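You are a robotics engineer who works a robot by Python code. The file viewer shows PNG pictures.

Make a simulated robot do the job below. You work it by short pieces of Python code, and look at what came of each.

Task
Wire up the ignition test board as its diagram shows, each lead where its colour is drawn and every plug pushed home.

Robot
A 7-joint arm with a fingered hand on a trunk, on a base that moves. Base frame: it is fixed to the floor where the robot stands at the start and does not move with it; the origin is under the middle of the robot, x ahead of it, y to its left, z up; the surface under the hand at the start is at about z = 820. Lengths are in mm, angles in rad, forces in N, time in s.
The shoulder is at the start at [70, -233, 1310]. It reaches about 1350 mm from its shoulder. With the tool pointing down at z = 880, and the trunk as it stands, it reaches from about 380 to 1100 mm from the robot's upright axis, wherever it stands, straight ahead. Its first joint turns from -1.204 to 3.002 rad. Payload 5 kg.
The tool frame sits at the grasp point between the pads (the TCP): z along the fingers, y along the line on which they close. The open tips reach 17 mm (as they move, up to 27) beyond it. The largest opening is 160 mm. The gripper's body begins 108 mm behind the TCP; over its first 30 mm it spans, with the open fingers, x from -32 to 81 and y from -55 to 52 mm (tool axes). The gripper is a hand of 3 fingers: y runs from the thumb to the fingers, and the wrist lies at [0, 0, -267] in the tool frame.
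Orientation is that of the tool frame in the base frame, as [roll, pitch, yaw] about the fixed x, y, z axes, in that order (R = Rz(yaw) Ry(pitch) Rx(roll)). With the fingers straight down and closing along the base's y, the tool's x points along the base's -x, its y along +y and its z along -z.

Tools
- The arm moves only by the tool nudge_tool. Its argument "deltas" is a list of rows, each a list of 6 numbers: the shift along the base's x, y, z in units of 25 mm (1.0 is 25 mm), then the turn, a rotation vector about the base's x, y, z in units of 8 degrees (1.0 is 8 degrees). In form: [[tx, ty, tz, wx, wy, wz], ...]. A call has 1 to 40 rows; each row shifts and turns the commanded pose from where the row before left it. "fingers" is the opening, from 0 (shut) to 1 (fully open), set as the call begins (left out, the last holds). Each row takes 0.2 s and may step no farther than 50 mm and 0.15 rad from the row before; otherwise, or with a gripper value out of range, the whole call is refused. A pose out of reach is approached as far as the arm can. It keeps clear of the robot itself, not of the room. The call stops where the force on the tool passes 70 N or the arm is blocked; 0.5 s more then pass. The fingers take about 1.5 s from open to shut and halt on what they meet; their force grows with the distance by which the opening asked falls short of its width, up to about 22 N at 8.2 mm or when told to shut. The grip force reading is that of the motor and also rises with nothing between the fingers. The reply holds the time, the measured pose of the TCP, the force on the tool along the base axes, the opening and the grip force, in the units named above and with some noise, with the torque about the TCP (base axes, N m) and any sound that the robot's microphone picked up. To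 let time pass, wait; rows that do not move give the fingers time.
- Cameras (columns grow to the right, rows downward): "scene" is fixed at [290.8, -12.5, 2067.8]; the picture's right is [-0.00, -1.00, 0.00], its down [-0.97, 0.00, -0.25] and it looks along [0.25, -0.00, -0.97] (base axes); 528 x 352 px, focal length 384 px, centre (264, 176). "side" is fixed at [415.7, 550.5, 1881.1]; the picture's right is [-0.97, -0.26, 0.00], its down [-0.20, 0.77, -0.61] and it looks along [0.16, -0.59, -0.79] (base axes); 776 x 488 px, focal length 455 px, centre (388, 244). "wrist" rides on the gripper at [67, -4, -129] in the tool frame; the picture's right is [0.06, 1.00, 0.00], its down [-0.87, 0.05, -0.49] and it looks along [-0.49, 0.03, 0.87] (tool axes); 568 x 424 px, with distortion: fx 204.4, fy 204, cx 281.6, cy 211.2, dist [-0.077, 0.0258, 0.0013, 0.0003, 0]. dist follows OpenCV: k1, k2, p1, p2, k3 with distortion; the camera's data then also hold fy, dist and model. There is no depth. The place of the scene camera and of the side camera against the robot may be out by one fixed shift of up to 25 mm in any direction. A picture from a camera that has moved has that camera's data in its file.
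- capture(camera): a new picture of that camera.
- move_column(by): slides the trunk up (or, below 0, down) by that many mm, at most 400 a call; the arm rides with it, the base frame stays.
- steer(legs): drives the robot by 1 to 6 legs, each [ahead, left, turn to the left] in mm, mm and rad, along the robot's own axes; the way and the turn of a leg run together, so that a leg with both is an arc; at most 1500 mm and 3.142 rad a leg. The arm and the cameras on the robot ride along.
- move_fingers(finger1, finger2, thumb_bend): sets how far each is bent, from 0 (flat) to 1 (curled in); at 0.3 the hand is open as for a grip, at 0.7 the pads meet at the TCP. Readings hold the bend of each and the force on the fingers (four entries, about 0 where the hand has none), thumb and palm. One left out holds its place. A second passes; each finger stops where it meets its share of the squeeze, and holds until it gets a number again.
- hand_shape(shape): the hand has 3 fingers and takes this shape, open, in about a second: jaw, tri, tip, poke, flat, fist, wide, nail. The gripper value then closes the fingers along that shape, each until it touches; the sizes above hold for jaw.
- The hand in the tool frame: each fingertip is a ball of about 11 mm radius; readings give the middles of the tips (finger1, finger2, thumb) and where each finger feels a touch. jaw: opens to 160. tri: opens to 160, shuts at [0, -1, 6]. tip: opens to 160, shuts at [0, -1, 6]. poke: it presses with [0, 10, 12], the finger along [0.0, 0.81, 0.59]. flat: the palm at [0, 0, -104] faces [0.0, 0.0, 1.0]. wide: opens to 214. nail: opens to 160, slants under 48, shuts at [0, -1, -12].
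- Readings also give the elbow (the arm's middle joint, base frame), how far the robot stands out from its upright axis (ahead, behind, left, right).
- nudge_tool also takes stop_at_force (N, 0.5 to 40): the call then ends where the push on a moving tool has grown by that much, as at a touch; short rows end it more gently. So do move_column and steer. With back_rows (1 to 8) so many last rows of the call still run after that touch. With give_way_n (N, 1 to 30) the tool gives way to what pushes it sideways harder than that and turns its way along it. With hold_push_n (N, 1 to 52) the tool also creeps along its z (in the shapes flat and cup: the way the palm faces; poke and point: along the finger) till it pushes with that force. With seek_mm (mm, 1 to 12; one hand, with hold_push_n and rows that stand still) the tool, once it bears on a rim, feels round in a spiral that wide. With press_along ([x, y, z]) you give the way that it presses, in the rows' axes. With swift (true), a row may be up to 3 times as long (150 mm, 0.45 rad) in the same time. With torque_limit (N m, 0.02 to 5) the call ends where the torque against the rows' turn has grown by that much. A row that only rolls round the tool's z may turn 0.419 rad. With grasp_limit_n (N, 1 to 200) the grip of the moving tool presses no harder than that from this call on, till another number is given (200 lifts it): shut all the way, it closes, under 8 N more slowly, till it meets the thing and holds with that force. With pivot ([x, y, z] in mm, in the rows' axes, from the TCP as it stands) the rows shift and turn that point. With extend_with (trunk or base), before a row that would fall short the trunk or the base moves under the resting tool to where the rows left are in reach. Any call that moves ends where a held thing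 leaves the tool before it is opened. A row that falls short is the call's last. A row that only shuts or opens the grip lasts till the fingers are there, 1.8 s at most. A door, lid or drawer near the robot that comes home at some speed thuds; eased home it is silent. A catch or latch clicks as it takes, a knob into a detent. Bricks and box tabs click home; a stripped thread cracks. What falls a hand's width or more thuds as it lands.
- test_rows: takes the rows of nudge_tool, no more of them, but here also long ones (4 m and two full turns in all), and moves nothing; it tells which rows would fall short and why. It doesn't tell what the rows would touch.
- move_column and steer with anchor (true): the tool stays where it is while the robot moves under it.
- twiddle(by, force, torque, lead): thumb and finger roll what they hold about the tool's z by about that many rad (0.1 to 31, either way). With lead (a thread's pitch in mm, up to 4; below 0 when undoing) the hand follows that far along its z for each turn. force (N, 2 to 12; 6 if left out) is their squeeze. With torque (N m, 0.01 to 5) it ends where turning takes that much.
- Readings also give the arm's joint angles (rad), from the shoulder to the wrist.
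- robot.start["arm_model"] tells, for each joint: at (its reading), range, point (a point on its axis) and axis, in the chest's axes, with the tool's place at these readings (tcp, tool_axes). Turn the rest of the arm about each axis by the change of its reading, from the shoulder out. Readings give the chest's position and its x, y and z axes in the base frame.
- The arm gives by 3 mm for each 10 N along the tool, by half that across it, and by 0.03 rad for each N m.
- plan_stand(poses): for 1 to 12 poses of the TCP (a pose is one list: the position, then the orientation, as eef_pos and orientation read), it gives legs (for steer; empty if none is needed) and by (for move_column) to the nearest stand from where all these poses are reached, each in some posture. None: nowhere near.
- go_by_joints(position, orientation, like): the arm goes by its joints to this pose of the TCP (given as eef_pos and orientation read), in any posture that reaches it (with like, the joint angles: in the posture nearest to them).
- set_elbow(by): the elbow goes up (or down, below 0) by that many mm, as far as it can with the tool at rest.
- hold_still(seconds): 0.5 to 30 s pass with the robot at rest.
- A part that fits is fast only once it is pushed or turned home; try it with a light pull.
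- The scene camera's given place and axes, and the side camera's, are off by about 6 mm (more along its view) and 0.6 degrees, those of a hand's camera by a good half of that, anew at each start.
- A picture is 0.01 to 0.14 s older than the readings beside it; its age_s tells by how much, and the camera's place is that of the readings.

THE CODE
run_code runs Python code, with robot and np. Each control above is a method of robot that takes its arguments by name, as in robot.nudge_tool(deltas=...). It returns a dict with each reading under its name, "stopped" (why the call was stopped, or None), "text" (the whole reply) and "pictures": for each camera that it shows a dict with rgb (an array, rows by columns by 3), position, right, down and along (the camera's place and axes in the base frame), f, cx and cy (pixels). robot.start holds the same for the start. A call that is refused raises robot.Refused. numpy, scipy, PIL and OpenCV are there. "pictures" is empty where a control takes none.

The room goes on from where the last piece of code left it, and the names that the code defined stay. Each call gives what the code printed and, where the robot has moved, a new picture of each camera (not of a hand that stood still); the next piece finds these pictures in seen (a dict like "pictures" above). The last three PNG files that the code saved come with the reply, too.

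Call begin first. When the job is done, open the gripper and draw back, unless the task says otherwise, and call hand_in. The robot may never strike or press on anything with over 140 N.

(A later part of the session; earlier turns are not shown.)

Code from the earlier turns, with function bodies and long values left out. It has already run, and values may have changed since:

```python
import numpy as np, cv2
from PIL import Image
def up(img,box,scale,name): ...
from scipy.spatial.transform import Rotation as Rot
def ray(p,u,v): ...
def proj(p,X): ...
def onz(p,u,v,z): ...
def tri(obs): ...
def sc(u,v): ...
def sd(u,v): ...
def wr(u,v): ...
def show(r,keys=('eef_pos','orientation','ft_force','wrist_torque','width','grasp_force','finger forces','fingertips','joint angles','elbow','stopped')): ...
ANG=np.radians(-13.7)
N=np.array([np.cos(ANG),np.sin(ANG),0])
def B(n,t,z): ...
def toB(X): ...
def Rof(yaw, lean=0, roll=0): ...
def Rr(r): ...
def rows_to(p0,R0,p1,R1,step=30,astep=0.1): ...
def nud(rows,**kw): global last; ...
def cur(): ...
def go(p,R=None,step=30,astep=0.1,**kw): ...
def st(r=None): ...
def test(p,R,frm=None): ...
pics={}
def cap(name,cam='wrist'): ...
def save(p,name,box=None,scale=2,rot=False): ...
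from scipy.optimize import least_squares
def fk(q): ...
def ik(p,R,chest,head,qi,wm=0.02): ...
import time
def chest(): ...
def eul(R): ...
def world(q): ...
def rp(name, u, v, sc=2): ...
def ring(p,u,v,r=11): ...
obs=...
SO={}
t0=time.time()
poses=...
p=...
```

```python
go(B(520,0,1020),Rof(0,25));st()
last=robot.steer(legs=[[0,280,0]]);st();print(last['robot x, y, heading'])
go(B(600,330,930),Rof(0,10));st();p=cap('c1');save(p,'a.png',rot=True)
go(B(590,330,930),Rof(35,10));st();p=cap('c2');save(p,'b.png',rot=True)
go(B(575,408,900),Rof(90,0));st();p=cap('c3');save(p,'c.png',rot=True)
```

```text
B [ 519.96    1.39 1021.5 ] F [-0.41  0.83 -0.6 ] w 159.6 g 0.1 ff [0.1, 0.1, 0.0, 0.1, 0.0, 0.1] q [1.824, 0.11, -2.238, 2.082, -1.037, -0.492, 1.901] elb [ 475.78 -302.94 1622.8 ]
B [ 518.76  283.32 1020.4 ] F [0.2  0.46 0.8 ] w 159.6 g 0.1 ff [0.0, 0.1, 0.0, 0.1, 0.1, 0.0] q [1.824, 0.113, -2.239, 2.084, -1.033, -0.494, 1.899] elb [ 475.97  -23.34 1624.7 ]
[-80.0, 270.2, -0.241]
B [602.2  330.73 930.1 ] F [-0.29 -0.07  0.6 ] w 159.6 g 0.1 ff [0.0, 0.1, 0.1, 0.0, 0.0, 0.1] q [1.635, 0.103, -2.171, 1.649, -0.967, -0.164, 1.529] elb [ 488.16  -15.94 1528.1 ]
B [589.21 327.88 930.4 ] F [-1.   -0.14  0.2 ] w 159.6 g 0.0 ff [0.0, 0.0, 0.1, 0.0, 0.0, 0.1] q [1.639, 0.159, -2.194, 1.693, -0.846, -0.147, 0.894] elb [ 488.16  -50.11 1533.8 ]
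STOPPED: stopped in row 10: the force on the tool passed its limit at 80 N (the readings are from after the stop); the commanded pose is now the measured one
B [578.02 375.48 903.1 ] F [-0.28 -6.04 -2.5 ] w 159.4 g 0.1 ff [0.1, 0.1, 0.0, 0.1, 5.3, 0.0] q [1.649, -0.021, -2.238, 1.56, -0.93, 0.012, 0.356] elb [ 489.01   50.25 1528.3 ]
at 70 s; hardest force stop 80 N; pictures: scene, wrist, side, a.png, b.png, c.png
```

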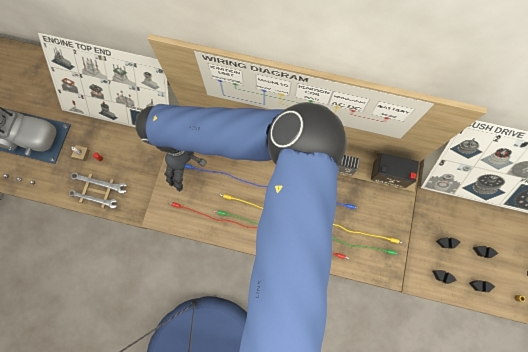

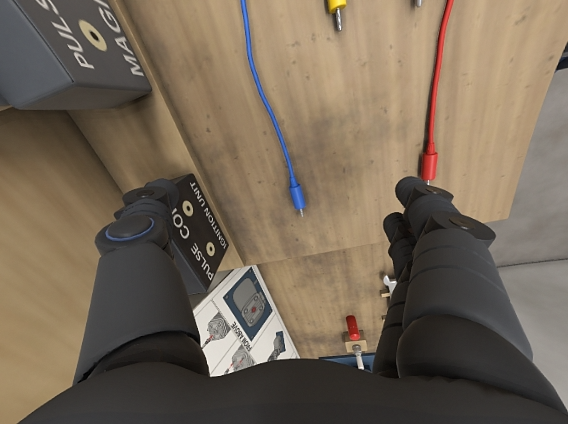

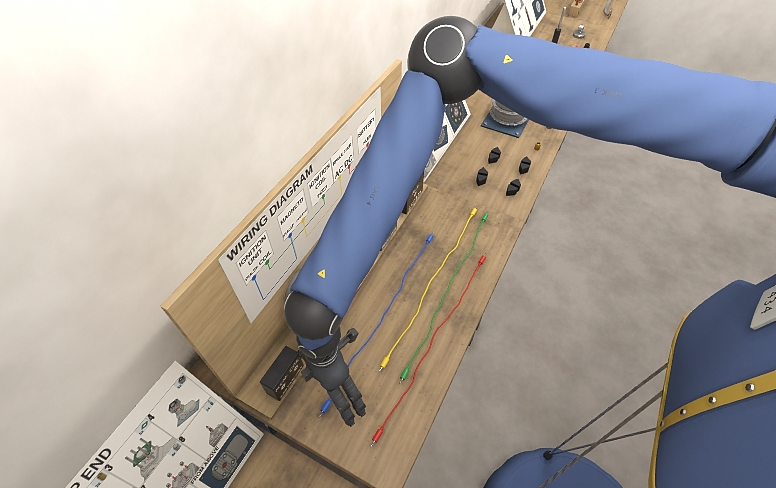

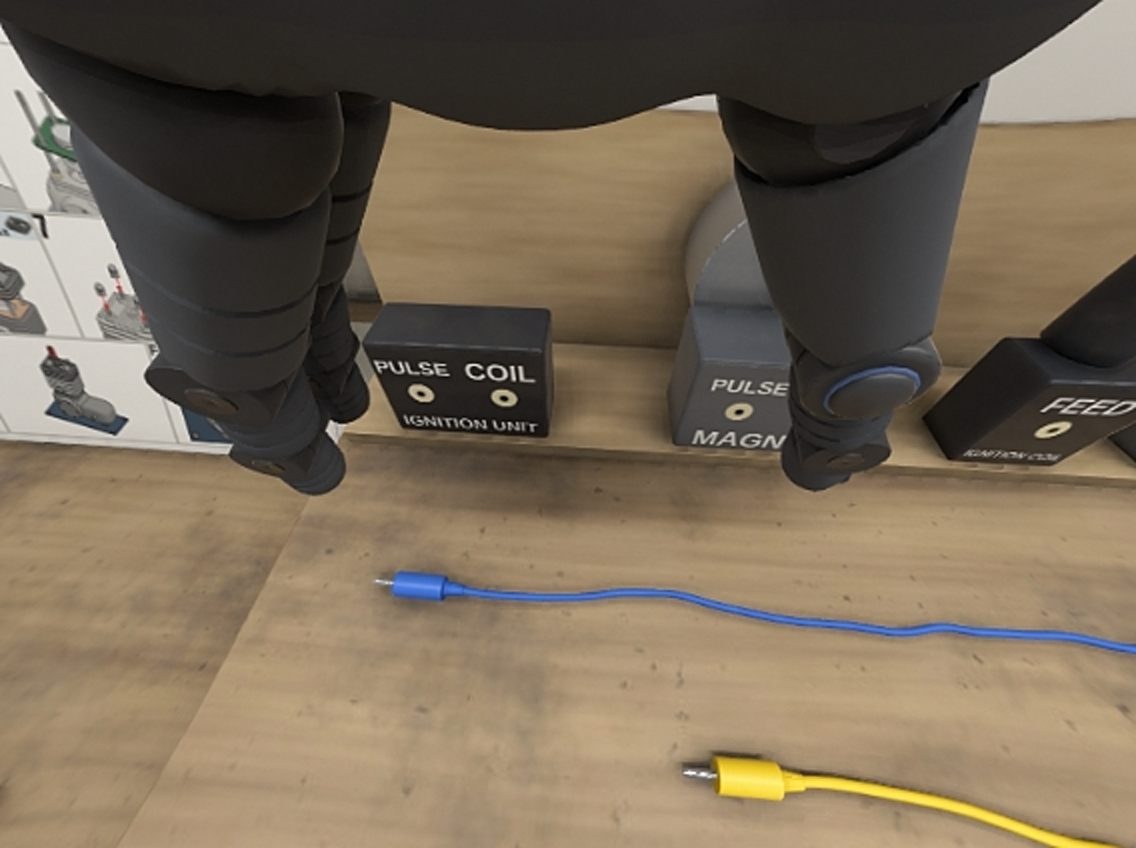

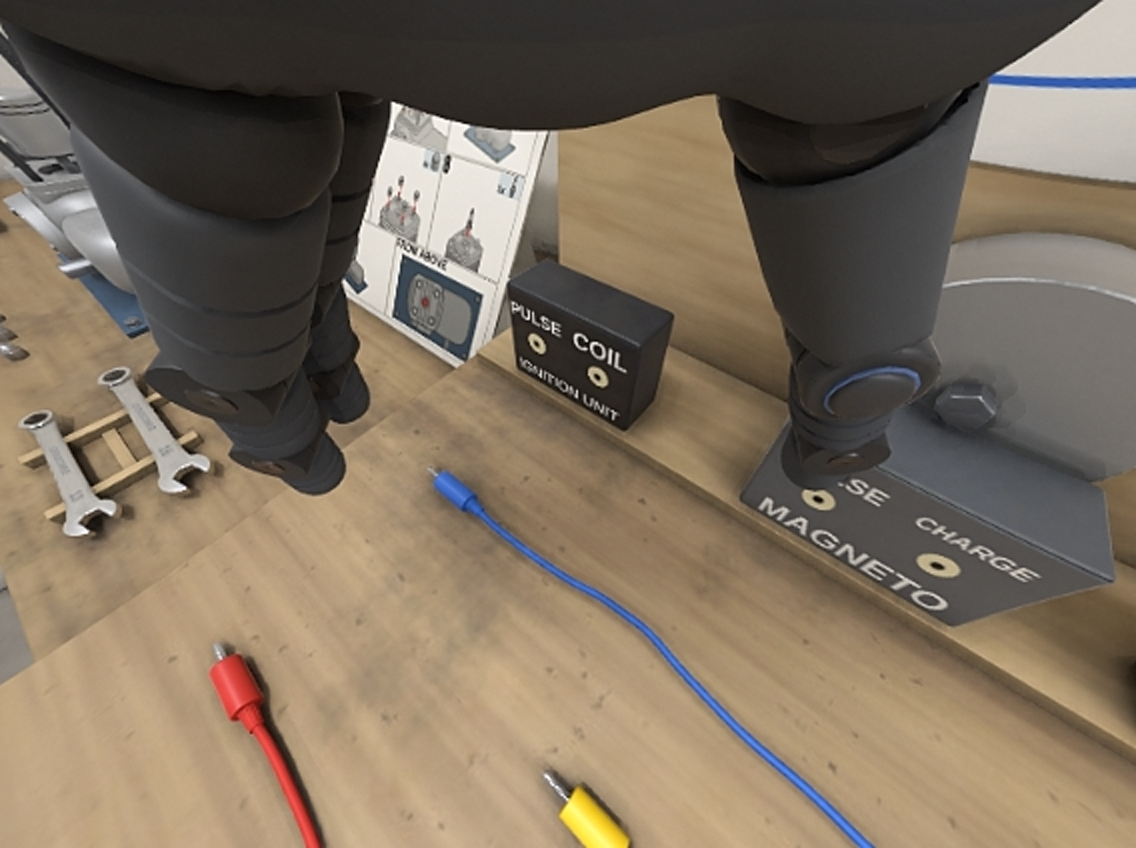

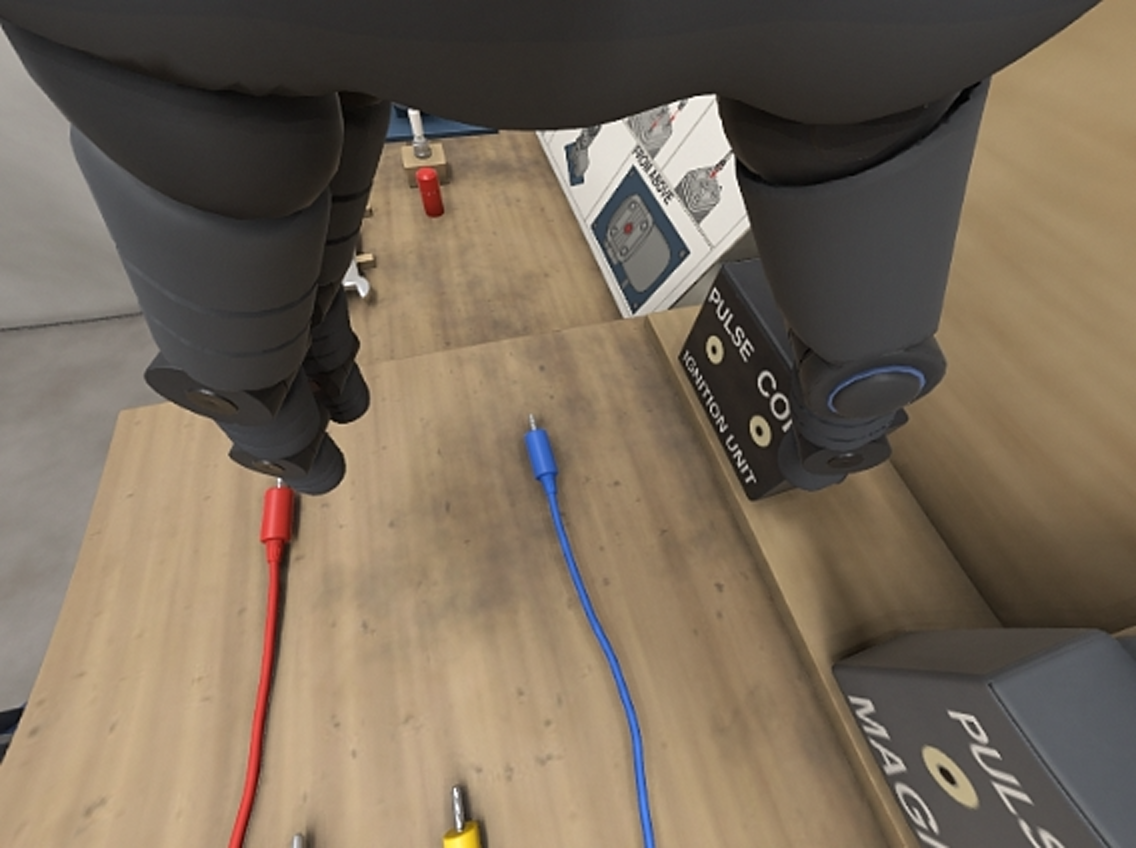

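```python
p0,R0=cur()
go(p0+B(-15,-10,5),step=10);st()
go(cur()[0]+B(-10,0,30),step=20,fingers=0.3);nud([[0]*6]*4);st()
go(B(570,400,900),Rof(90,0));st();p=cap('c4');save(p,'a.png',rot=True)
for nm,l in {'c1':[(421,393),(504,398)],'c2':[(537,343),(597,377)],'c3':[(714,349),(760,430)],'d6':[(508,390),(605,396)]}.items():
    for u,v in l:
        pp,uu,vv=rp(nm,u,v);o,d=ray(pp,uu,vv);X=o+d*(674-o@N)/(d@N);print(nm,toB(X))
```

```text
B [561.47 361.87 911.2 ] F [ 0.22  0.36 -0.4 ] w 159.5 g 0.0 ff [0.0, 0.0, 0.0, 0.1, 0.0, 0.0] q [1.649, 0.012, -2.215, 1.614, -0.946, -0.016, 0.318] elb [ 486.53   27.92 1530.5 ]
B [549.83 363.15 943.  ] F [-0.11 -0.01  0.07] w 47.5 g 0.0 ff [0.0, 0.0, 0.1, 0.1, 0.0, 0.1] q [1.684, 0.024, -2.185, 1.667, -0.976, -0.009, 0.349] elb [ 487.27   26.15 1548.4 ]
B [570.62 400.75 898.8 ] F [-0.17  0.27  0.6 ] w 47.5 g 0.0 ff [0.0, 0.0, 0.1, 0.0, 0.0, 0.0] q [1.635, -0.058, -2.239, 1.499, -0.908, 0.099, -0.005] elb [ 487.31   70.73 1521.  ]
c1 [674.   424.45 871.17]
c1 [674.   375.03 870.56]
c2 [674.   423.22 871.61]
c2 [674.   374.08 870.18]
c3 [674.   426.09 867.11]
c3 [674.   374.39 867.6 ]
d6 [674.   425.65 871.61]
d6 [674.   376.17 871.12]
at 76 s; pictures: scene, wrist, side, a.png
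```

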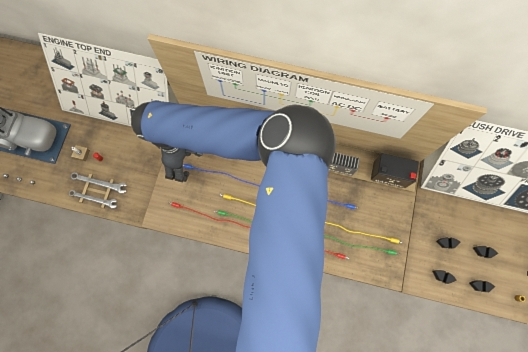

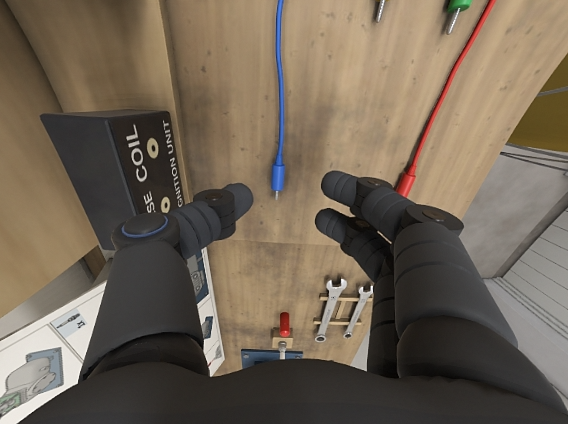

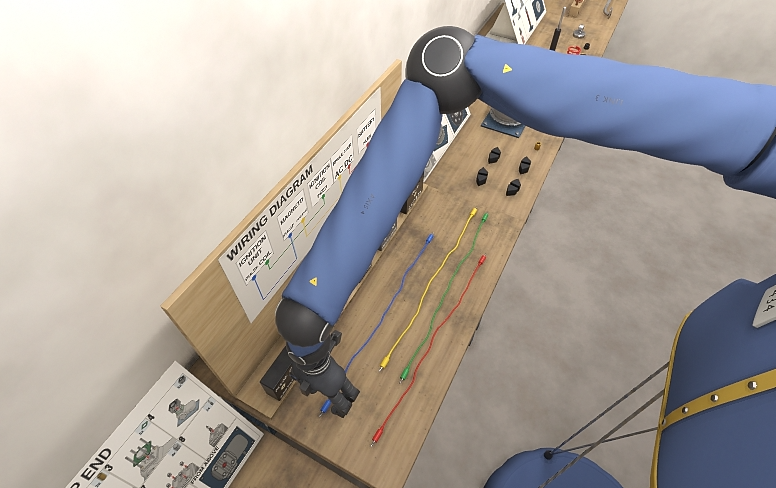

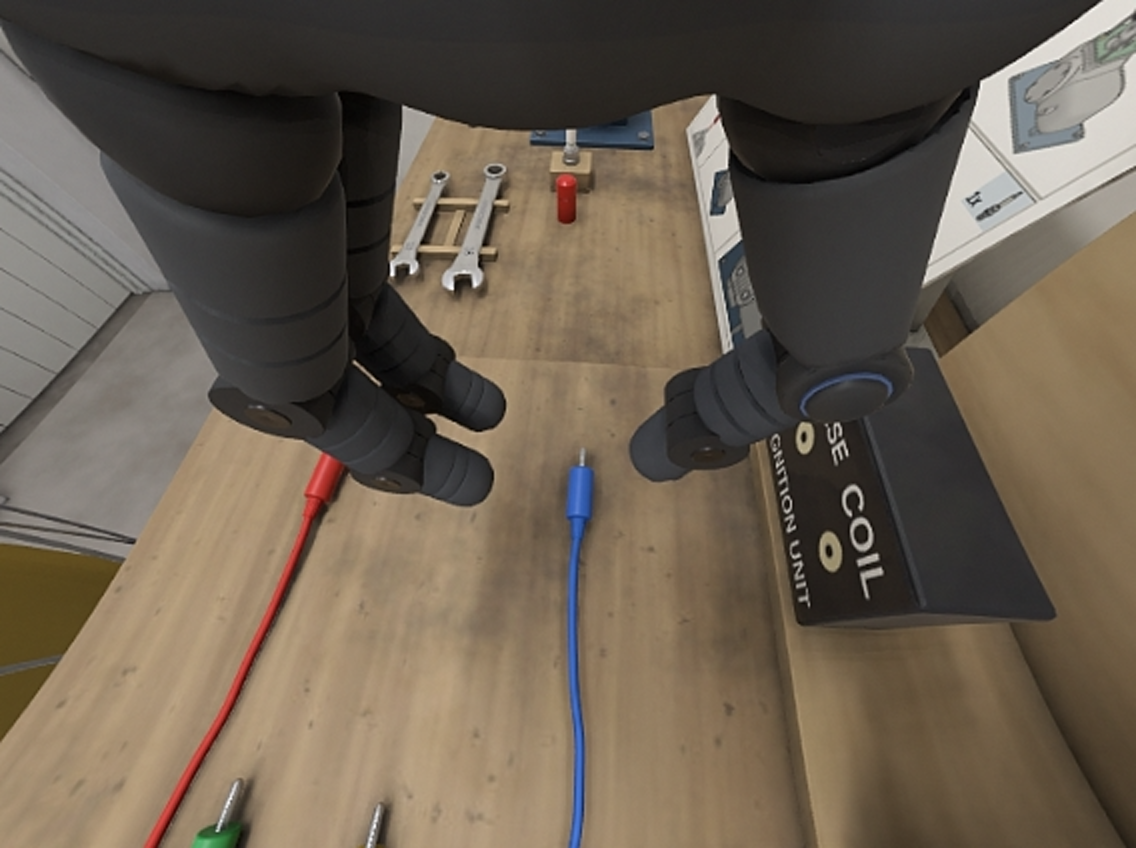

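```python
SK={'IPULSE':B(674,425.5,871),'COIL':B(674,375.5,871),'MPULSE':B(674,238,871),'CHARGE':B(674,182.5,871),'FEED':B(674,49.5,871),'AC':B(674,-64,871),'DC':B(674,-114,871),'PLUS':B(674,-262,871)}
def dark(p,u,v,r=4):
    # centre of the ring by its dark hole
    g=p['rgb'].astype(float)[...,0];u0,v0=int(round(u)),int(round(v))
    return None
obs2={'PLUS':[('d1',694,400),('dia',1105*.8,842*.8)],'DC':[('d1',412,383),('d2',607,394),('dia',920*.8,833*.8)],'AC':[('d2',510,389),('d3',759,408),('d4',1085,419),('dia',855*.8,829*.8)],
'FEED':[('d1',126,367),('d3',533,396),('d5',1032,425),('c1',1052,430),('dia',706*.8,818*.8)],'CHARGE':[('d2',81,367),('d4',609,392),('d6',974,418),('c2',937,565),('dia',539*.8,803*.8)],
'MPULSE':[('d4',499,386),('d5',677,403),('c1',738,411),('c3',951,777),('dia',471*.8,795*.8)],
'COIL':[('d5',414,388),('d6',605,396),('c1',504,398),('c2',597,377),('c3',760,430),('c4',830,551),('dia',311*.8,777*.8)],'IPULSE':[('d6',508,390),('c1',421,393),('c2',537,343),('c3',714,349),('c4',804,438),('dia',254*.8,771*.8)]}
OB=[]
for k,l in obs2.items():
    for nme,u,v in l:
        p,uu,vv=rp(nme,u,v)
        e=ring(p,uu,vv,r=20 if (nme,k)==('c3','MPULSE') else (7 if nme=='dia' else 13)) if nme!='dia' else None
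        if e is not None and np.hypot(e[0]-uu,e[1]-vv)<1.2: uu,vv=e[:2]
        OB.append((k,nme,uu,vv))
def corr(p,x):
    Rc=np.stack([p['right'],p['down'],p['along']],1)
    R2=Rc@Rot.from_rotvec(x[3:6]).as_matrix()
    q=dict(p);q['position']=np.array(p['position'])+Rc@x[:3];q['right'],q['down'],q['along']=R2.T;return q
keys=list(SK)
def resf(x):
    X=dict(zip(keys,x[6:].reshape(-1,3)));out=[]
    for k,nme,u,v in OB: out+=list(proj(corr(pics[nme],x),X[k])[0]-[u,v])
    return np.r_[out,x[:3]/3*0.7,x[3:6]/0.006*0.7]
o=least_squares(resf,np.r_[np.zeros(6),np.concatenate([SK[k] for k in keys])],x_scale=np.r_[1,1,1,.005,.005,.005,np.ones(24)])
CAL=o.x[:6];print(CAL[:3],np.degrees(CAL[3:6]),np.sqrt(np.mean(o.fun[:-6]**2)))
for k,X in zip(keys,o.x[6:].reshape(-1,3)):print(k,toB(X))
for (k,nme,u,v),e in zip(OB,o.fun[:-6].reshape(-1,2)):print(k,nme,e,end='; ')
print()
for nm in('d1','c3','c4'):
    p=pics[nm];print(p['R'].T@(p['position']-p['tcp']),(p['R'].T@np.stack([p['right'],p['down'],p['along']],1)).T.round(3).tolist())
```

```text
[-2.81  0.64  0.07] [ 0.04 -0.08 -0.19] 0.5108206895551294
IPULSE [675.92 422.51 870.93]
COIL [675.73 372.4  871.05]
MPULSE [675.75 235.05 870.51]
CHARGE [674.79 178.99 871.54]
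FEED [674.55  46.82 871.25]
AC [673.22 -67.31 871.98]
DC [ 674.03 -117.19  871.44]
PLUS [ 672.01 -261.35  872.07]
PLUS d1 [ 0.08 -0.11]; PLUS dia [-0.15  0.21]; DC d1 [0.35 0.07]; DC d2 [-0.55 -0.44]; DC dia [0.42 0.6 ]; AC d2 [-0.43 -0.23]; AC d3 [ 0.75 -0.54]; AC d4 [-0.34  0.61]; AC dia [0.1  0.26]; FEED d1 [-0.18  0.04]; FEED d3 [ 0.47 -0.73]; FEED d5 [1.09 0.09]; FEED c1 [-1.44  0.16]; FEED dia [-0.08 -0.08]; CHARGE d2 [-0.63 -0.07]; CHARGE d4 [-0.02  0.88]; CHARGE d6 [-0.82  0.2 ]; CHARGE c2 [ 1.11 -0.27]; CHARGE dia [0.28 0.03]; MPULSE d4 [-0.16  0.28]; MPULSE d5 [ 0.06 -0.29]; MPULSE c1 [-0.52  0.42]; MPULSE c3 [0.06 0.17]; MPULSE dia [ 0.29 -0.45]; COIL d5 [-0.57 -0.12]; COIL d6 [-0.02 -0.2 ]; COIL c1 [0.11 0.68]; COIL c2 [ 0.81 -0.09]; COIL c3 [-1.13 -0.27]; COIL c4 [0.47 0.25]; COIL dia [ 0.65 -0.4 ]; IPULSE d6 [-0.06 -0.25]; IPULSE c1 [0.37 0.65]; IPULSE c2 [ 0.74 -0.11]; IPULSE c3 [-1.46 -0.58]; IPULSE c4 [0.47 0.02]; IPULSE dia [ 0.57 -0.42]; 
[  67.3    -3.64 -129.6 ] [[0.062, 0.998, -0.001], [-0.87, 0.053, -0.49], [-0.489, 0.031, 0.872]]
[  67.54   -2.33 -130.1 ] [[0.064, 0.998, -0.001], [-0.869, 0.056, -0.491], [-0.49, 0.032, 0.871]]
[  67.68   -4.02 -129.14] [[0.06, 0.998, -0.002], [-0.869, 0.051, -0.492], [-0.491, 0.031, 0.871]]
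at 76 s; pictures: none, as the robot has not moved
```

```python
SK={k:X for k,X in zip(keys,o.x[6:].reshape(-1,3))}
rr=robot.capture(camera='wrist');print(rr.keys());print(rr['text'])
def cap(name,cam='wrist'):
    global last
    rr=robot.capture(camera=cam);p=rr['pictures'][cam]
    if 'eef_pos' in rr: last=rr
    p['tcp']=np.array(last['eef_pos']);p['R']=Rr(last);p['tips']=last['fingertips']
    if cam=='wrist': p=corr(p,CAL)
    pics[name]=p;return p
for k in list(pics):
    if not pics[k].get('cal'): pics[k]=corr(pics[k],CAL);pics[k]['cal']=True
def sphere_outline(p,c,r):
    d=c-p['position'];L=np.linalg.norm(d);d/=L;a=np.cross(d,[0.3,0.5,0.8]);a/=np.linalg.norm(a);b=np.cross(d,a)
    th=np.linspace(0,2*np.pi,40)
    return c-d*r*r/L+(np.outer(np.cos(th),a)+np.outer(np.sin(th),b))*r*np.sqrt(1-r*r/L/L)
def view(p,name,center=None,half=(70,55),scale=7,curves=(),dots=()):
    if center is None: center=(288,200)
    x0=int(np.clip(center[0]-half[0],0,568-2*half[0]));y0=int(np.clip(center[1]-half[1],0,424-2*half[1]))
    im=cv2.resize(p['rgb'][y0:y0+2*half[1],x0:x0+2*half[0]],None,fx=scale,fy=scale,interpolation=cv2.INTER_CUBIC)
    f=lambda X:((proj(p,X)-[x0,y0]+.5)*scale-.5)
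    for c in curves: cv2.polylines(im,[np.round(f(c)*16).astype(np.int32)],False,(255,0,255),1,cv2.LINE_AA,4)
    for d in dots:
        u,v=f(d)[0];cv2.drawMarker(im,(int(round(u)),int(round(v))),(0,255,255),cv2.MARKER_CROSS,12,1)
    Image.fromarray(np.ascontiguousarray(im[::-1,::-1])).save(name)
    p['view']=(x0,y0,half,scale)
def vp(name,u,v):
    p=pics[name];x0,y0,half,scale=p['view']
    return p,x0+2*half[0]-((u+.5)/scale)-.5,y0+2*half[1]-((v+.5)/scale)-.5
p=cap('c5')
view(p,'a.png',curves=[sphere_outline(p,p['tcp']+p['R']@np.array(t),11) for t in p['tips']])
print(p['tips'])
for nm,l in {'tip':[('c1',376,581),('c2',430,467),('c3',532,415),('c4',583,448),('d6',439,611)],'boot':[('c1',466,591),('c2',483,514),('c3',551,493),('c4',578,533),('d6',574,623)]}.items():
    X,res=tri([rp(*a) for a in l]);print(nm,toB(X),res)
```

```text
dict_keys(['stopped', 'text', 'taken', 'pictures'])
taken
[[14.8, 33.6, 6.4], [-16.0, 34.3, 6.0], [0.2, -35.4, 5.3]]
tip [578.5  431.92 826.03] [1.6, 1.7, 1.3, 0.9, 1.0]
boot [577.61 382.67 825.97] [1.6, 1.9, 1.8, 3.0, 0.5]
at 76 s; pictures: a.png
```

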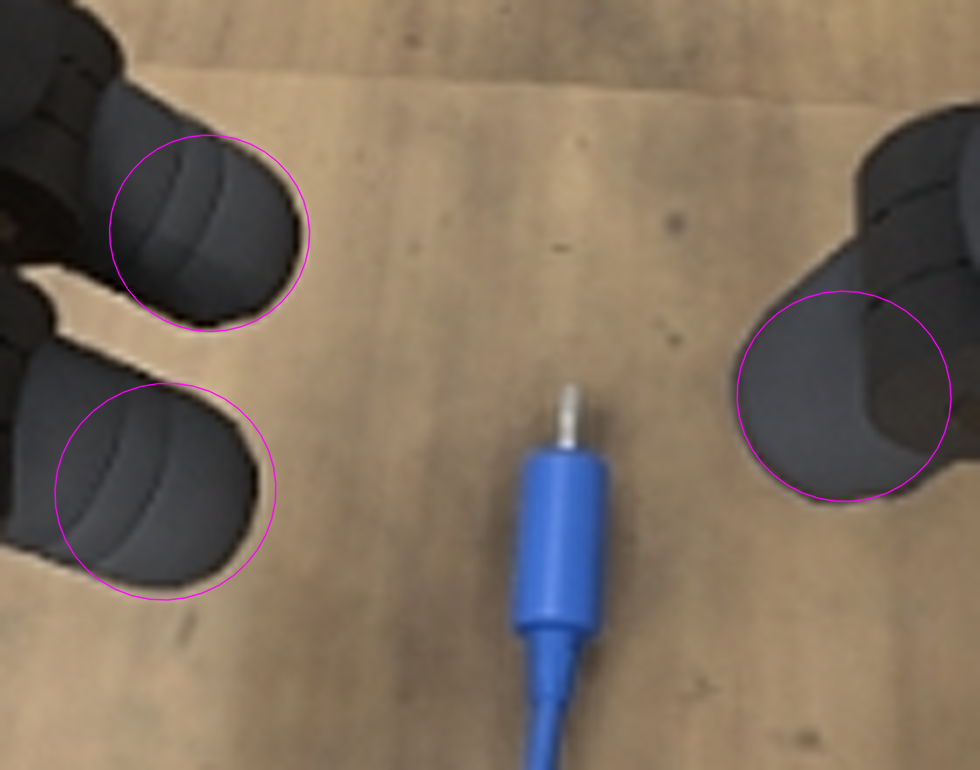

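```python
from scipy.optimize import minimize
from scipy.ndimage import map_coordinates
PL=dict(L=26.,r=7.,pin=13.,boot=10.)
def circ(c,d,r,n=32):
    a=np.cross(d,[0.1,0.05,1.]);a/=np.linalg.norm(a);b=np.cross(d,a);th=np.linspace(0,2*np.pi,n+1)
    return c+r*(np.outer(np.cos(th),a)+np.outer(np.sin(th),b))
def plugcurves(F,d,P=PL):
    return [circ(F,d,P['r']),circ(F-P['L']*d,d,P['r']),circ(F+P['pin']*d,d,1.5),circ(F-(P['L']+P['boot'])*d,d,2.8),np.array([F+P['pin']*d,F-(P['L']+P['boot'])*d])]
def cmask(p,col):
    im=p['rgb'].astype(float);R,G,Bc=im[...,0],im[...,1],im[...,2];S=R+G+Bc+30
    if col=='blue': v=(Bc-R)/S;lo,hi=-0.10,0.33
    if col=='green': v=(G-R)/S;lo,hi=-0.05,0.25
    if col=='red': v=(R-G)/S;lo,hi=0.07,0.45
    if col=='yellow': v=(G-Bc)/S;lo,hi=0.08,0.30
    return np.clip((v-lo)/(hi-lo),0,1)
def render(p,F,d,box,P=PL,ss=6):
    x0,y0,x1,y1=box;m=np.zeros(((y1-y0)*ss,(x1-x0)*ss),np.uint8)
    L=P['L']
    for (a,ra,b,rb) in[(0,P['r'],L,P['r']),(L,4.2,L+P['boot'],2.8),(L+P['boot'],2.2,L+P['boot']+15,2.2)]:
        uv=proj(p,np.r_[circ(F-a*d,d,ra,24),circ(F-b*d,d,rb,24)])
        q=(((uv-[x0,y0]+.5)*ss-.5)*16).astype(np.int32)
        cv2.fillConvexPoly(m,cv2.convexHull(q),255,cv2.LINE_AA,4)
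    m=cv2.resize(m.astype(np.float32)/255,(x1-x0,y1-y0),interpolation=cv2.INTER_AREA)
    return cv2.GaussianBlur(m,(0,0),0.7)
def boxfor(p,F,d,pad=8):
    uv=proj(p,np.concatenate(plugcurves(F,d)));a=np.floor(uv.min(0)).astype(int)-pad;b=np.ceil(uv.max(0)).astype(int)+pad
    return max(a[0],0),max(a[1],0),min(b[0],568),min(b[1],424)
def dirof(yaw,pitch=0):
    a=ANG+np.radians(yaw);e=np.radians(pitch);return np.array([np.cos(a)*np.cos(e),np.sin(a)*np.cos(e),np.sin(e)])
def fit_multi(names,col,F0,yaw0,free_dims=False):
    bs=[boxfor(pics[n],F0,dirof(yaw0)) for n in names];ms=[cmask(pics[n],col)[b[1]:b[3],b[0]:b[2]] for n,b in zip(names,bs)]
    def f(x):
        P=dict(PL);P['L']+=x[4];P['r']+=x[5];F=F0+x[:3];d=dirof(yaw0+x[3])
        out=[(render(pics[n],F+x[6+3*i:9+3*i],d,b,P)-m).ravel() for i,(n,b,m) in enumerate(zip(names,bs,ms))]
        return np.r_[np.concatenate(out),x[6:]*0.7]
    def jac(x):
        J=[];
        for i in range(len(x)):
            e=np.zeros(len(x));e[i]=0.3;J.append((f(x+e)-f(x-e))/0.6)
        return np.array(J).T
    o=least_squares(f,np.zeros(6+3*len(names)),jac,max_nfev=15)
    return o.x
F0=B(578,419,828)
x=fit_multi(['d5','d6','c1','c2','c3','c4'],'blue',F0,90);print(toB(F0+x[:3]),x[3:6],x[6:].reshape(-1,3))
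F=F0+x[:3];d=dirof(90+x[3]);P=dict(PL);P['L']+=x[4];P['r']+=x[5]
view(pics['d6'],'a.png',center=proj(pics['d6'],F)[0],half=(45,30),scale=10,curves=plugcurves(F+x[9:12],d,P))
view(pics['c4'],'b.png',center=proj(pics['c4'],F)[0],half=(45,35),scale=10,curves=plugcurves(F+x[21:24],d,P))
```

```text
[577.31 418.03 828.59] [-1.37 -0.33 -0.68] [[-0.45  0.54 -0.36]
 [-0.13  0.51  0.41]
 [ 0.32 -0.28 -0.15]
 [ 0.55 -1.21 -0.13]
 [-1.12  0.37  0.01]
 [ 0.81  0.07  0.22]]
at 76 s; pictures: a.png, b.png
```

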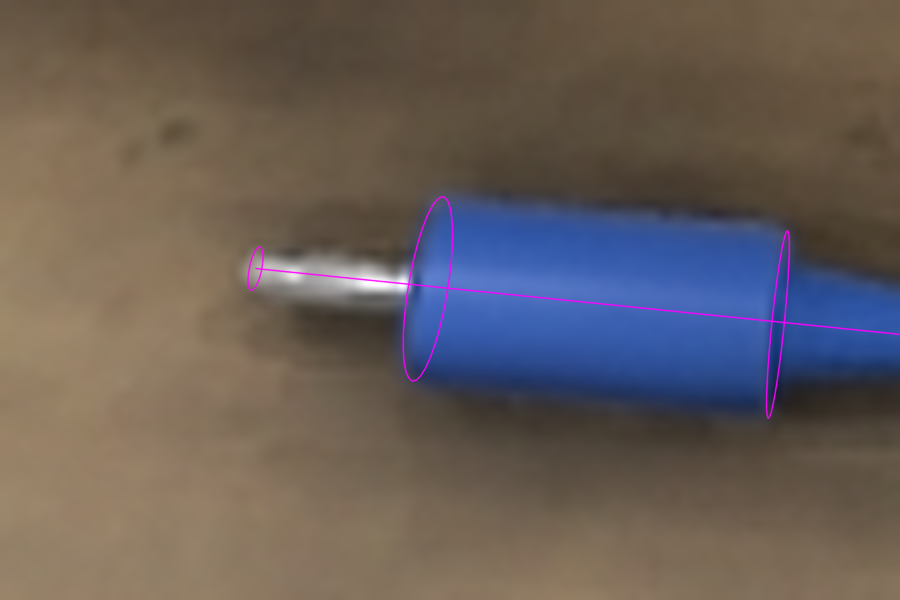

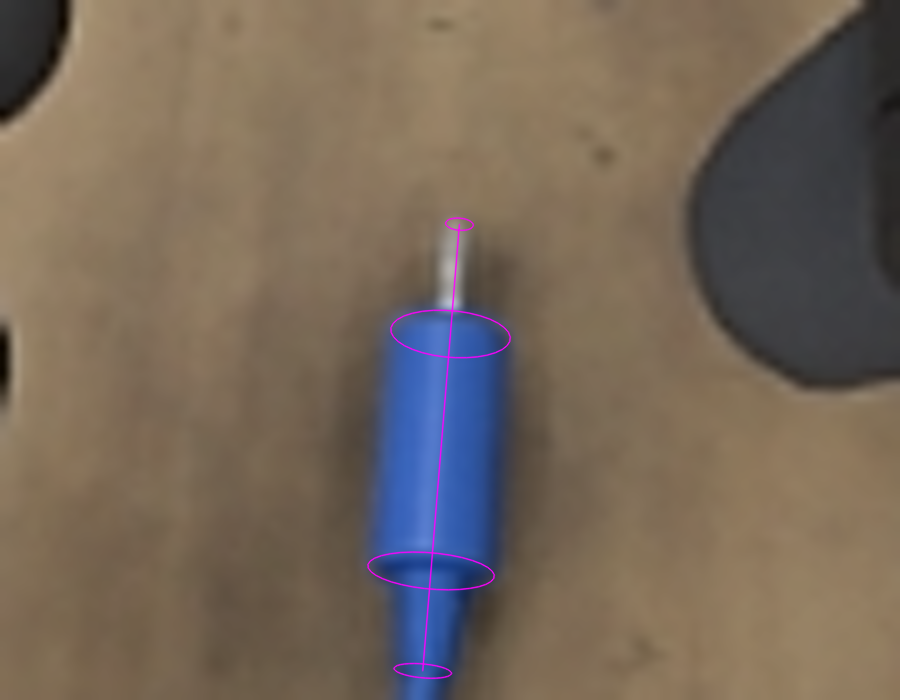

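```python
PL=dict(L=26.,r=6.5,pin=14.,boot=10.)
def plugcurves(F,d,P=None):
    P=P or PL
    return [circ(F,d,P['r']),circ(F-P['L']*d,d,P['r']),circ(F+P['pin']*d,d,1.5),circ(F-(P['L']+P['boot'])*d,d,2.8),np.array([F+P['pin']*d,F-(P['L']+P['boot'])*d])]
# finger joint positions from the knuckle discs
p=pics['c4']
def toolpt(p,u,v,x):
    o,d=ray(p,u,v);o=p['R'].T@(o-p['tcp']);d=p['R'].T@d;return o+d*(x-o[0])/d[0]
for nm,(u,v),xx in[('th mid',(846,397),14),('th dist',(706,451),12),('f1 mid',(260,411),28),('f1 dist',(383,481),26)]:
    print(nm,toolpt(*rp('c4',u,v),xx))
def hand_spheres(w):
    h=w/2+11
    S=[]
    for x,sg in((15,1),(-15,1),(0,-1)):
        S+=[(x,sg*h,6,11.5),(x,sg*(h+16),-12,14),(x,sg*max(h+38,62 ) if w<100 else sg*(h+5),-42,17),(x,sg*max(60,h*0.7+25),-75,18),(x,sg*42,-115,20)]
    S+=[(0,0,-140,50),(67,-4,-135,30),(0,0,-200,45),(0,0,-267,55)]
    return np.array(S,float)
# obstacles in bench coordinates: (n0,t0,t1,ztop)
OBS=[(674,350,452,910),(674,150,268,910),(712,145,272,975),(674,12,82,910),(682,25,68,990),(673,-142,-42,935),(672,-330,-195,935),(660,-380,490,833),(765,-380,490,1260)]
def clearance(p,R,w):
    S=hand_spheres(w);C=toB(p+S[:,:3]@R.T);best=(1e9,None)
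    for j,(n0,t0,t1,zt) in enumerate(OBS):
        dd=np.linalg.norm(np.stack([np.maximum(n0-C[:,0],0),np.maximum(np.maximum(t0-C[:,1],C[:,1]-t1),0),np.maximum(C[:,2]-zt,0)],1),axis=1)-S[:,3]
        i=dd.argmin()
        if dd[i]<best[0]:best=(round(float(dd[i]),1),(j,int(i)))
    return best
_go=go
def go(p,R=None,step=30,astep=0.1,minclear=5,**kw):
    p0,R0=cur()
    if R is None:R=R0
    w=max(last['width'],160*kw.get('fingers',0));rv=Rot.from_matrix(R@R0.T).as_rotvec()
    c=min([clearance(p0+(p-p0)*f,Rot.from_rotvec(rv*f).as_matrix()@R0,w) for f in np.linspace(0.1,1,10)],key=lambda a:a[0])
    if c[0]<minclear: raise RuntimeError(f'clearance {c}')
    return _go(p,R,step,astep,**kw)
def still(n=3,**kw): return nud([[0]*6]*n,**kw)
A=[]
for i in range(5):
    still(1,fingers=0.2);A.append(np.r_[toB(last['eef_pos']),np.degrees(Rot.from_matrix(Rr(last)@Rof(90).T).as_rotvec())])
print(np.array(A))
Fp=F;dp=d;yawp=90+x[3]
tg=Fp-19*dp;tg[2]=860
print(clearance(tg-[0,0,21],Rof(yawp),32))
go(tg,Rof(yawp));still();st()
p=cap('g1');view(p,'a.png',curves=plugcurves(Fp,dp))
```

```text
th mid [ 14.   -65.62 -54.66]
th dist [ 12.   -43.81 -19.9 ]
f1 mid [ 28.    61.31 -58.44]
f1 dist [ 26.    52.59 -15.31]
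[[570.6  400.84 898.1   -0.16  -0.17   0.05]
 [570.6  400.84 898.1   -0.16  -0.17   0.05]
 [570.6  400.84 898.1   -0.16  -0.17   0.05]
 [570.6  400.84 898.1   -0.16  -0.17   0.05]
 [570.6  400.84 898.1   -0.16  -0.17   0.05]]
(15.2, (0, 12))
B [576.77 398.33 860.9 ] F [-0.17 -0.01 -0.23] w 31.7 g 0.1 ff [0.0, 0.0, 0.1, 0.0, 0.1, 0.0] q [1.602, -0.07, -2.267, 1.452, -0.88, 0.105, -0.002] elb [ 484.26   76.06 1490.6 ]
at 80 s; pictures: scene, wrist, side, a.png
```

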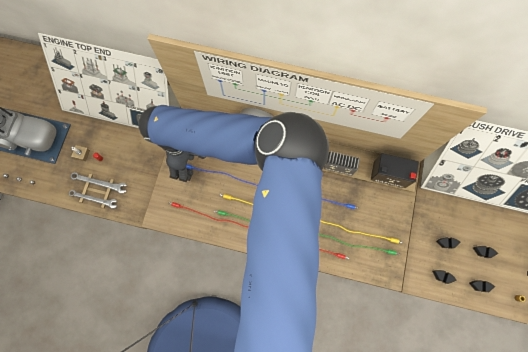

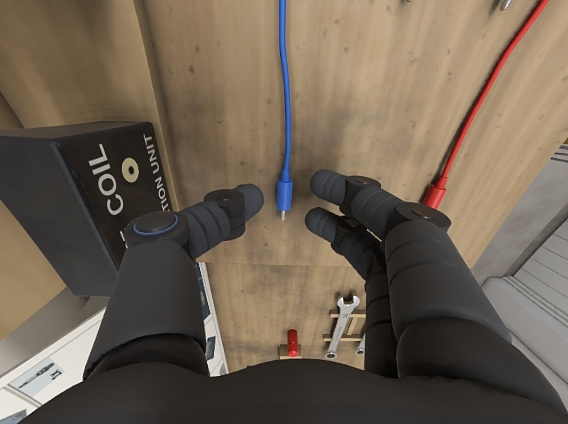

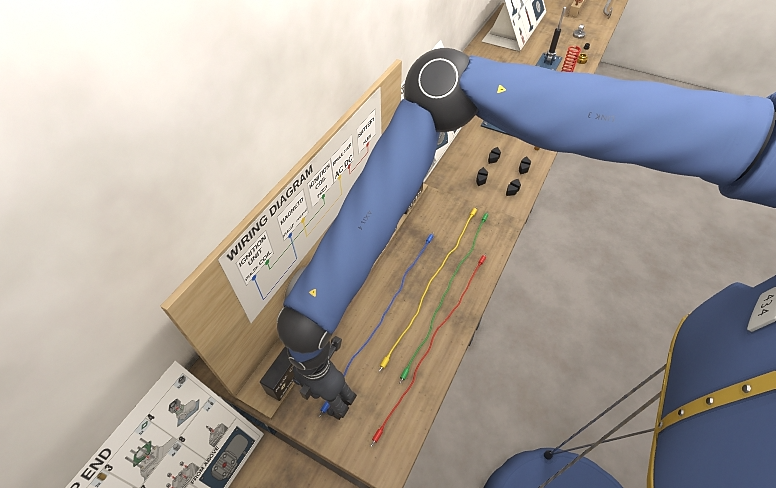

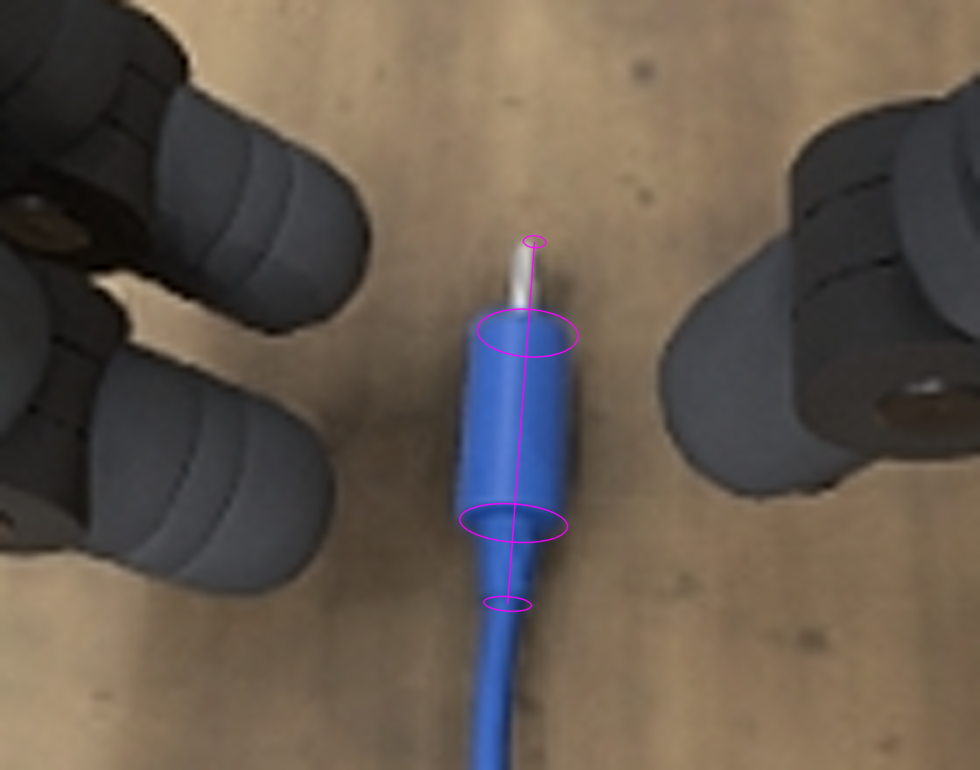

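```python
go(cur()[0]+B(-0.5,0,-15),step=5);st()
r=nud([[0,0,-1.5/25,0,0,0]]*10,stop_at_force=3);st();print(r['text'])
```

```text
B [575.84 397.08 843.9 ] F [ 0.26 -0.66 -0.2 ] w 31.7 g 0.0 ff [0.1, 0.0, 0.1, 0.0, 0.1, 0.0] q [1.56, -0.052, -2.225, 1.429, -0.922, 0.073, -0.04] elb [ 484.58   67.59 1459.4 ]
STOPPED: stopped in row 7: the force on the tool changed by as much as was asked; the commanded pose now lies on the row's line, as far along as the tool got
B [576.86 397.95 839.  ] F [ 0.19 -0.36  1.3 ] w 32.1 g 0.1 ff [0.1, 0.0, 0.0, 0.1, 0.6, 0.0] q [1.552, -0.054, -2.227, 1.421, -0.918, 0.068, -0.044] elb [ 483.26   66.65 1457.  ]
time_s: 82.8
eef_pos: [654.7, 250.0, 839.0]
orientation: [3.141, 0.001, -1.835]
ft_force: [0.1, -0.4, 1.3]
wrist_torque: [0.0, -0.05, 0.03]
width: 32.1
grasp_force: 0.1
shape: jaw
bend: [0.62, 0.62, 0.62]
finger forces: [0.1, 0.0, 0.0, 0.1, 0.6, 0.0]
fingertips: [[15.1, 25.3, 6.6], [-15.3, 26.0, 5.7], [0.6, -27.9, 5.4]]
touch: [-, -, [-0.4, -30.7, 18.7]]
joint angles: [1.552, -0.054, -2.227, 1.421, -0.918, 0.068, -0.044]
elbow: [485.3, -49.7, 1457.0]
joints allow a turn about the tool's z of: [3.316, -3.142]
trunk travel left (down, up): [-882.0, 58.0]
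robot x, y, heading: [-80.5, 271.0, -0.248]
stands out: [799.0, 280.0, 280.0, 312.0]
chest position: [-72.8, 267.9, 1490.2]
chest axes: [[0.97, -0.2432, -0.0052], [0.2432, 0.97, 0.0011], [0.0048, -0.0023, 1.0]]
stops so far: 1, the hardest at 80 N
stopped in row 7: the force on the tool changed by as much as was asked; the commanded pose now lies on the row's line, as far along as the tool got
at 83 s; pictures: scene, wrist, side
```

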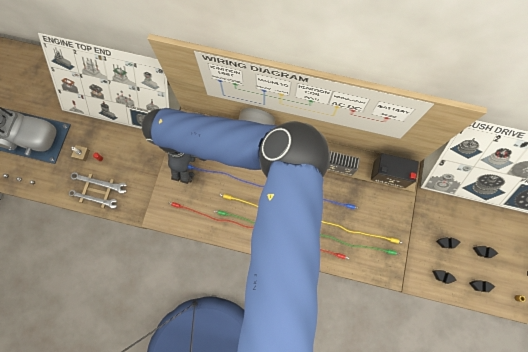

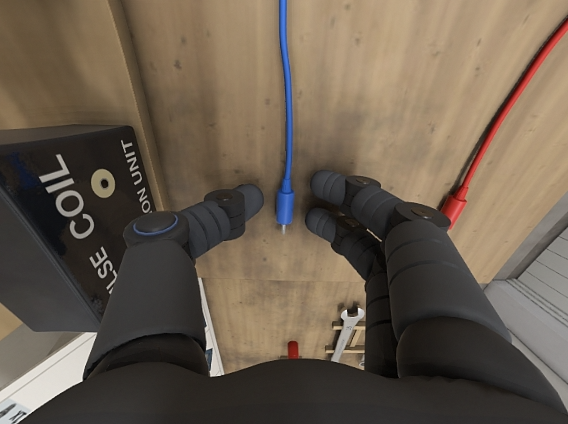

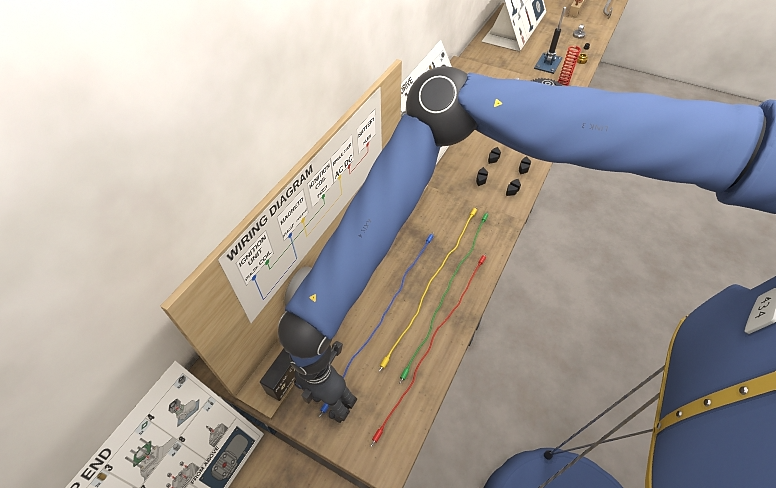

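```python
def inh():
    print({k:last.get(k) for k in('width','grasp_force','finger forces','fingertips','touch','ft_force')})
r=still(6,fingers=0.0,grasp_limit_n=7);inh()
p=cap('g2');view(p,'a.png',curves=plugcurves(Fp,dp))
r=still(4,fingers=0.0,grasp_limit_n=14);inh()
p=cap('g3');view(p,'b.png',curves=plugcurves(Fp,dp))
```

```text
{'width': 1.1, 'grasp_force': 5.0, 'finger forces': [2.3, 3.4, 0.0, 0.0, 6.4, 0.1], 'fingertips': [[14.7, 11.5, 6.3], [-14.7, 12.2, 7.4], [0.1, -13.4, 5.0]], 'touch': [[14.7, 4.1, 12.2], [-14.8, 4.6, 10.4], [-1.5, -7.8, 10.7]], 'ft_force': [0.1, 0.2, 2.7]}
{'width': 1.1, 'grasp_force': 5.0, 'finger forces': [2.5, 3.3, 0.0, 0.0, 6.2, 0.0], 'fingertips': [[14.7, 11.5, 6.3], [-14.7, 12.2, 7.4], [0.1, -13.4, 5.0]], 'touch': [[14.9, 3.4, 12.3], [-15.1, 5.0, 10.4], [-1.3, -7.2, 11.1]], 'ft_force': [-1.5, -0.9, 2.1]}
at 86 s; pictures: scene, wrist, side, a.png, b.png
```

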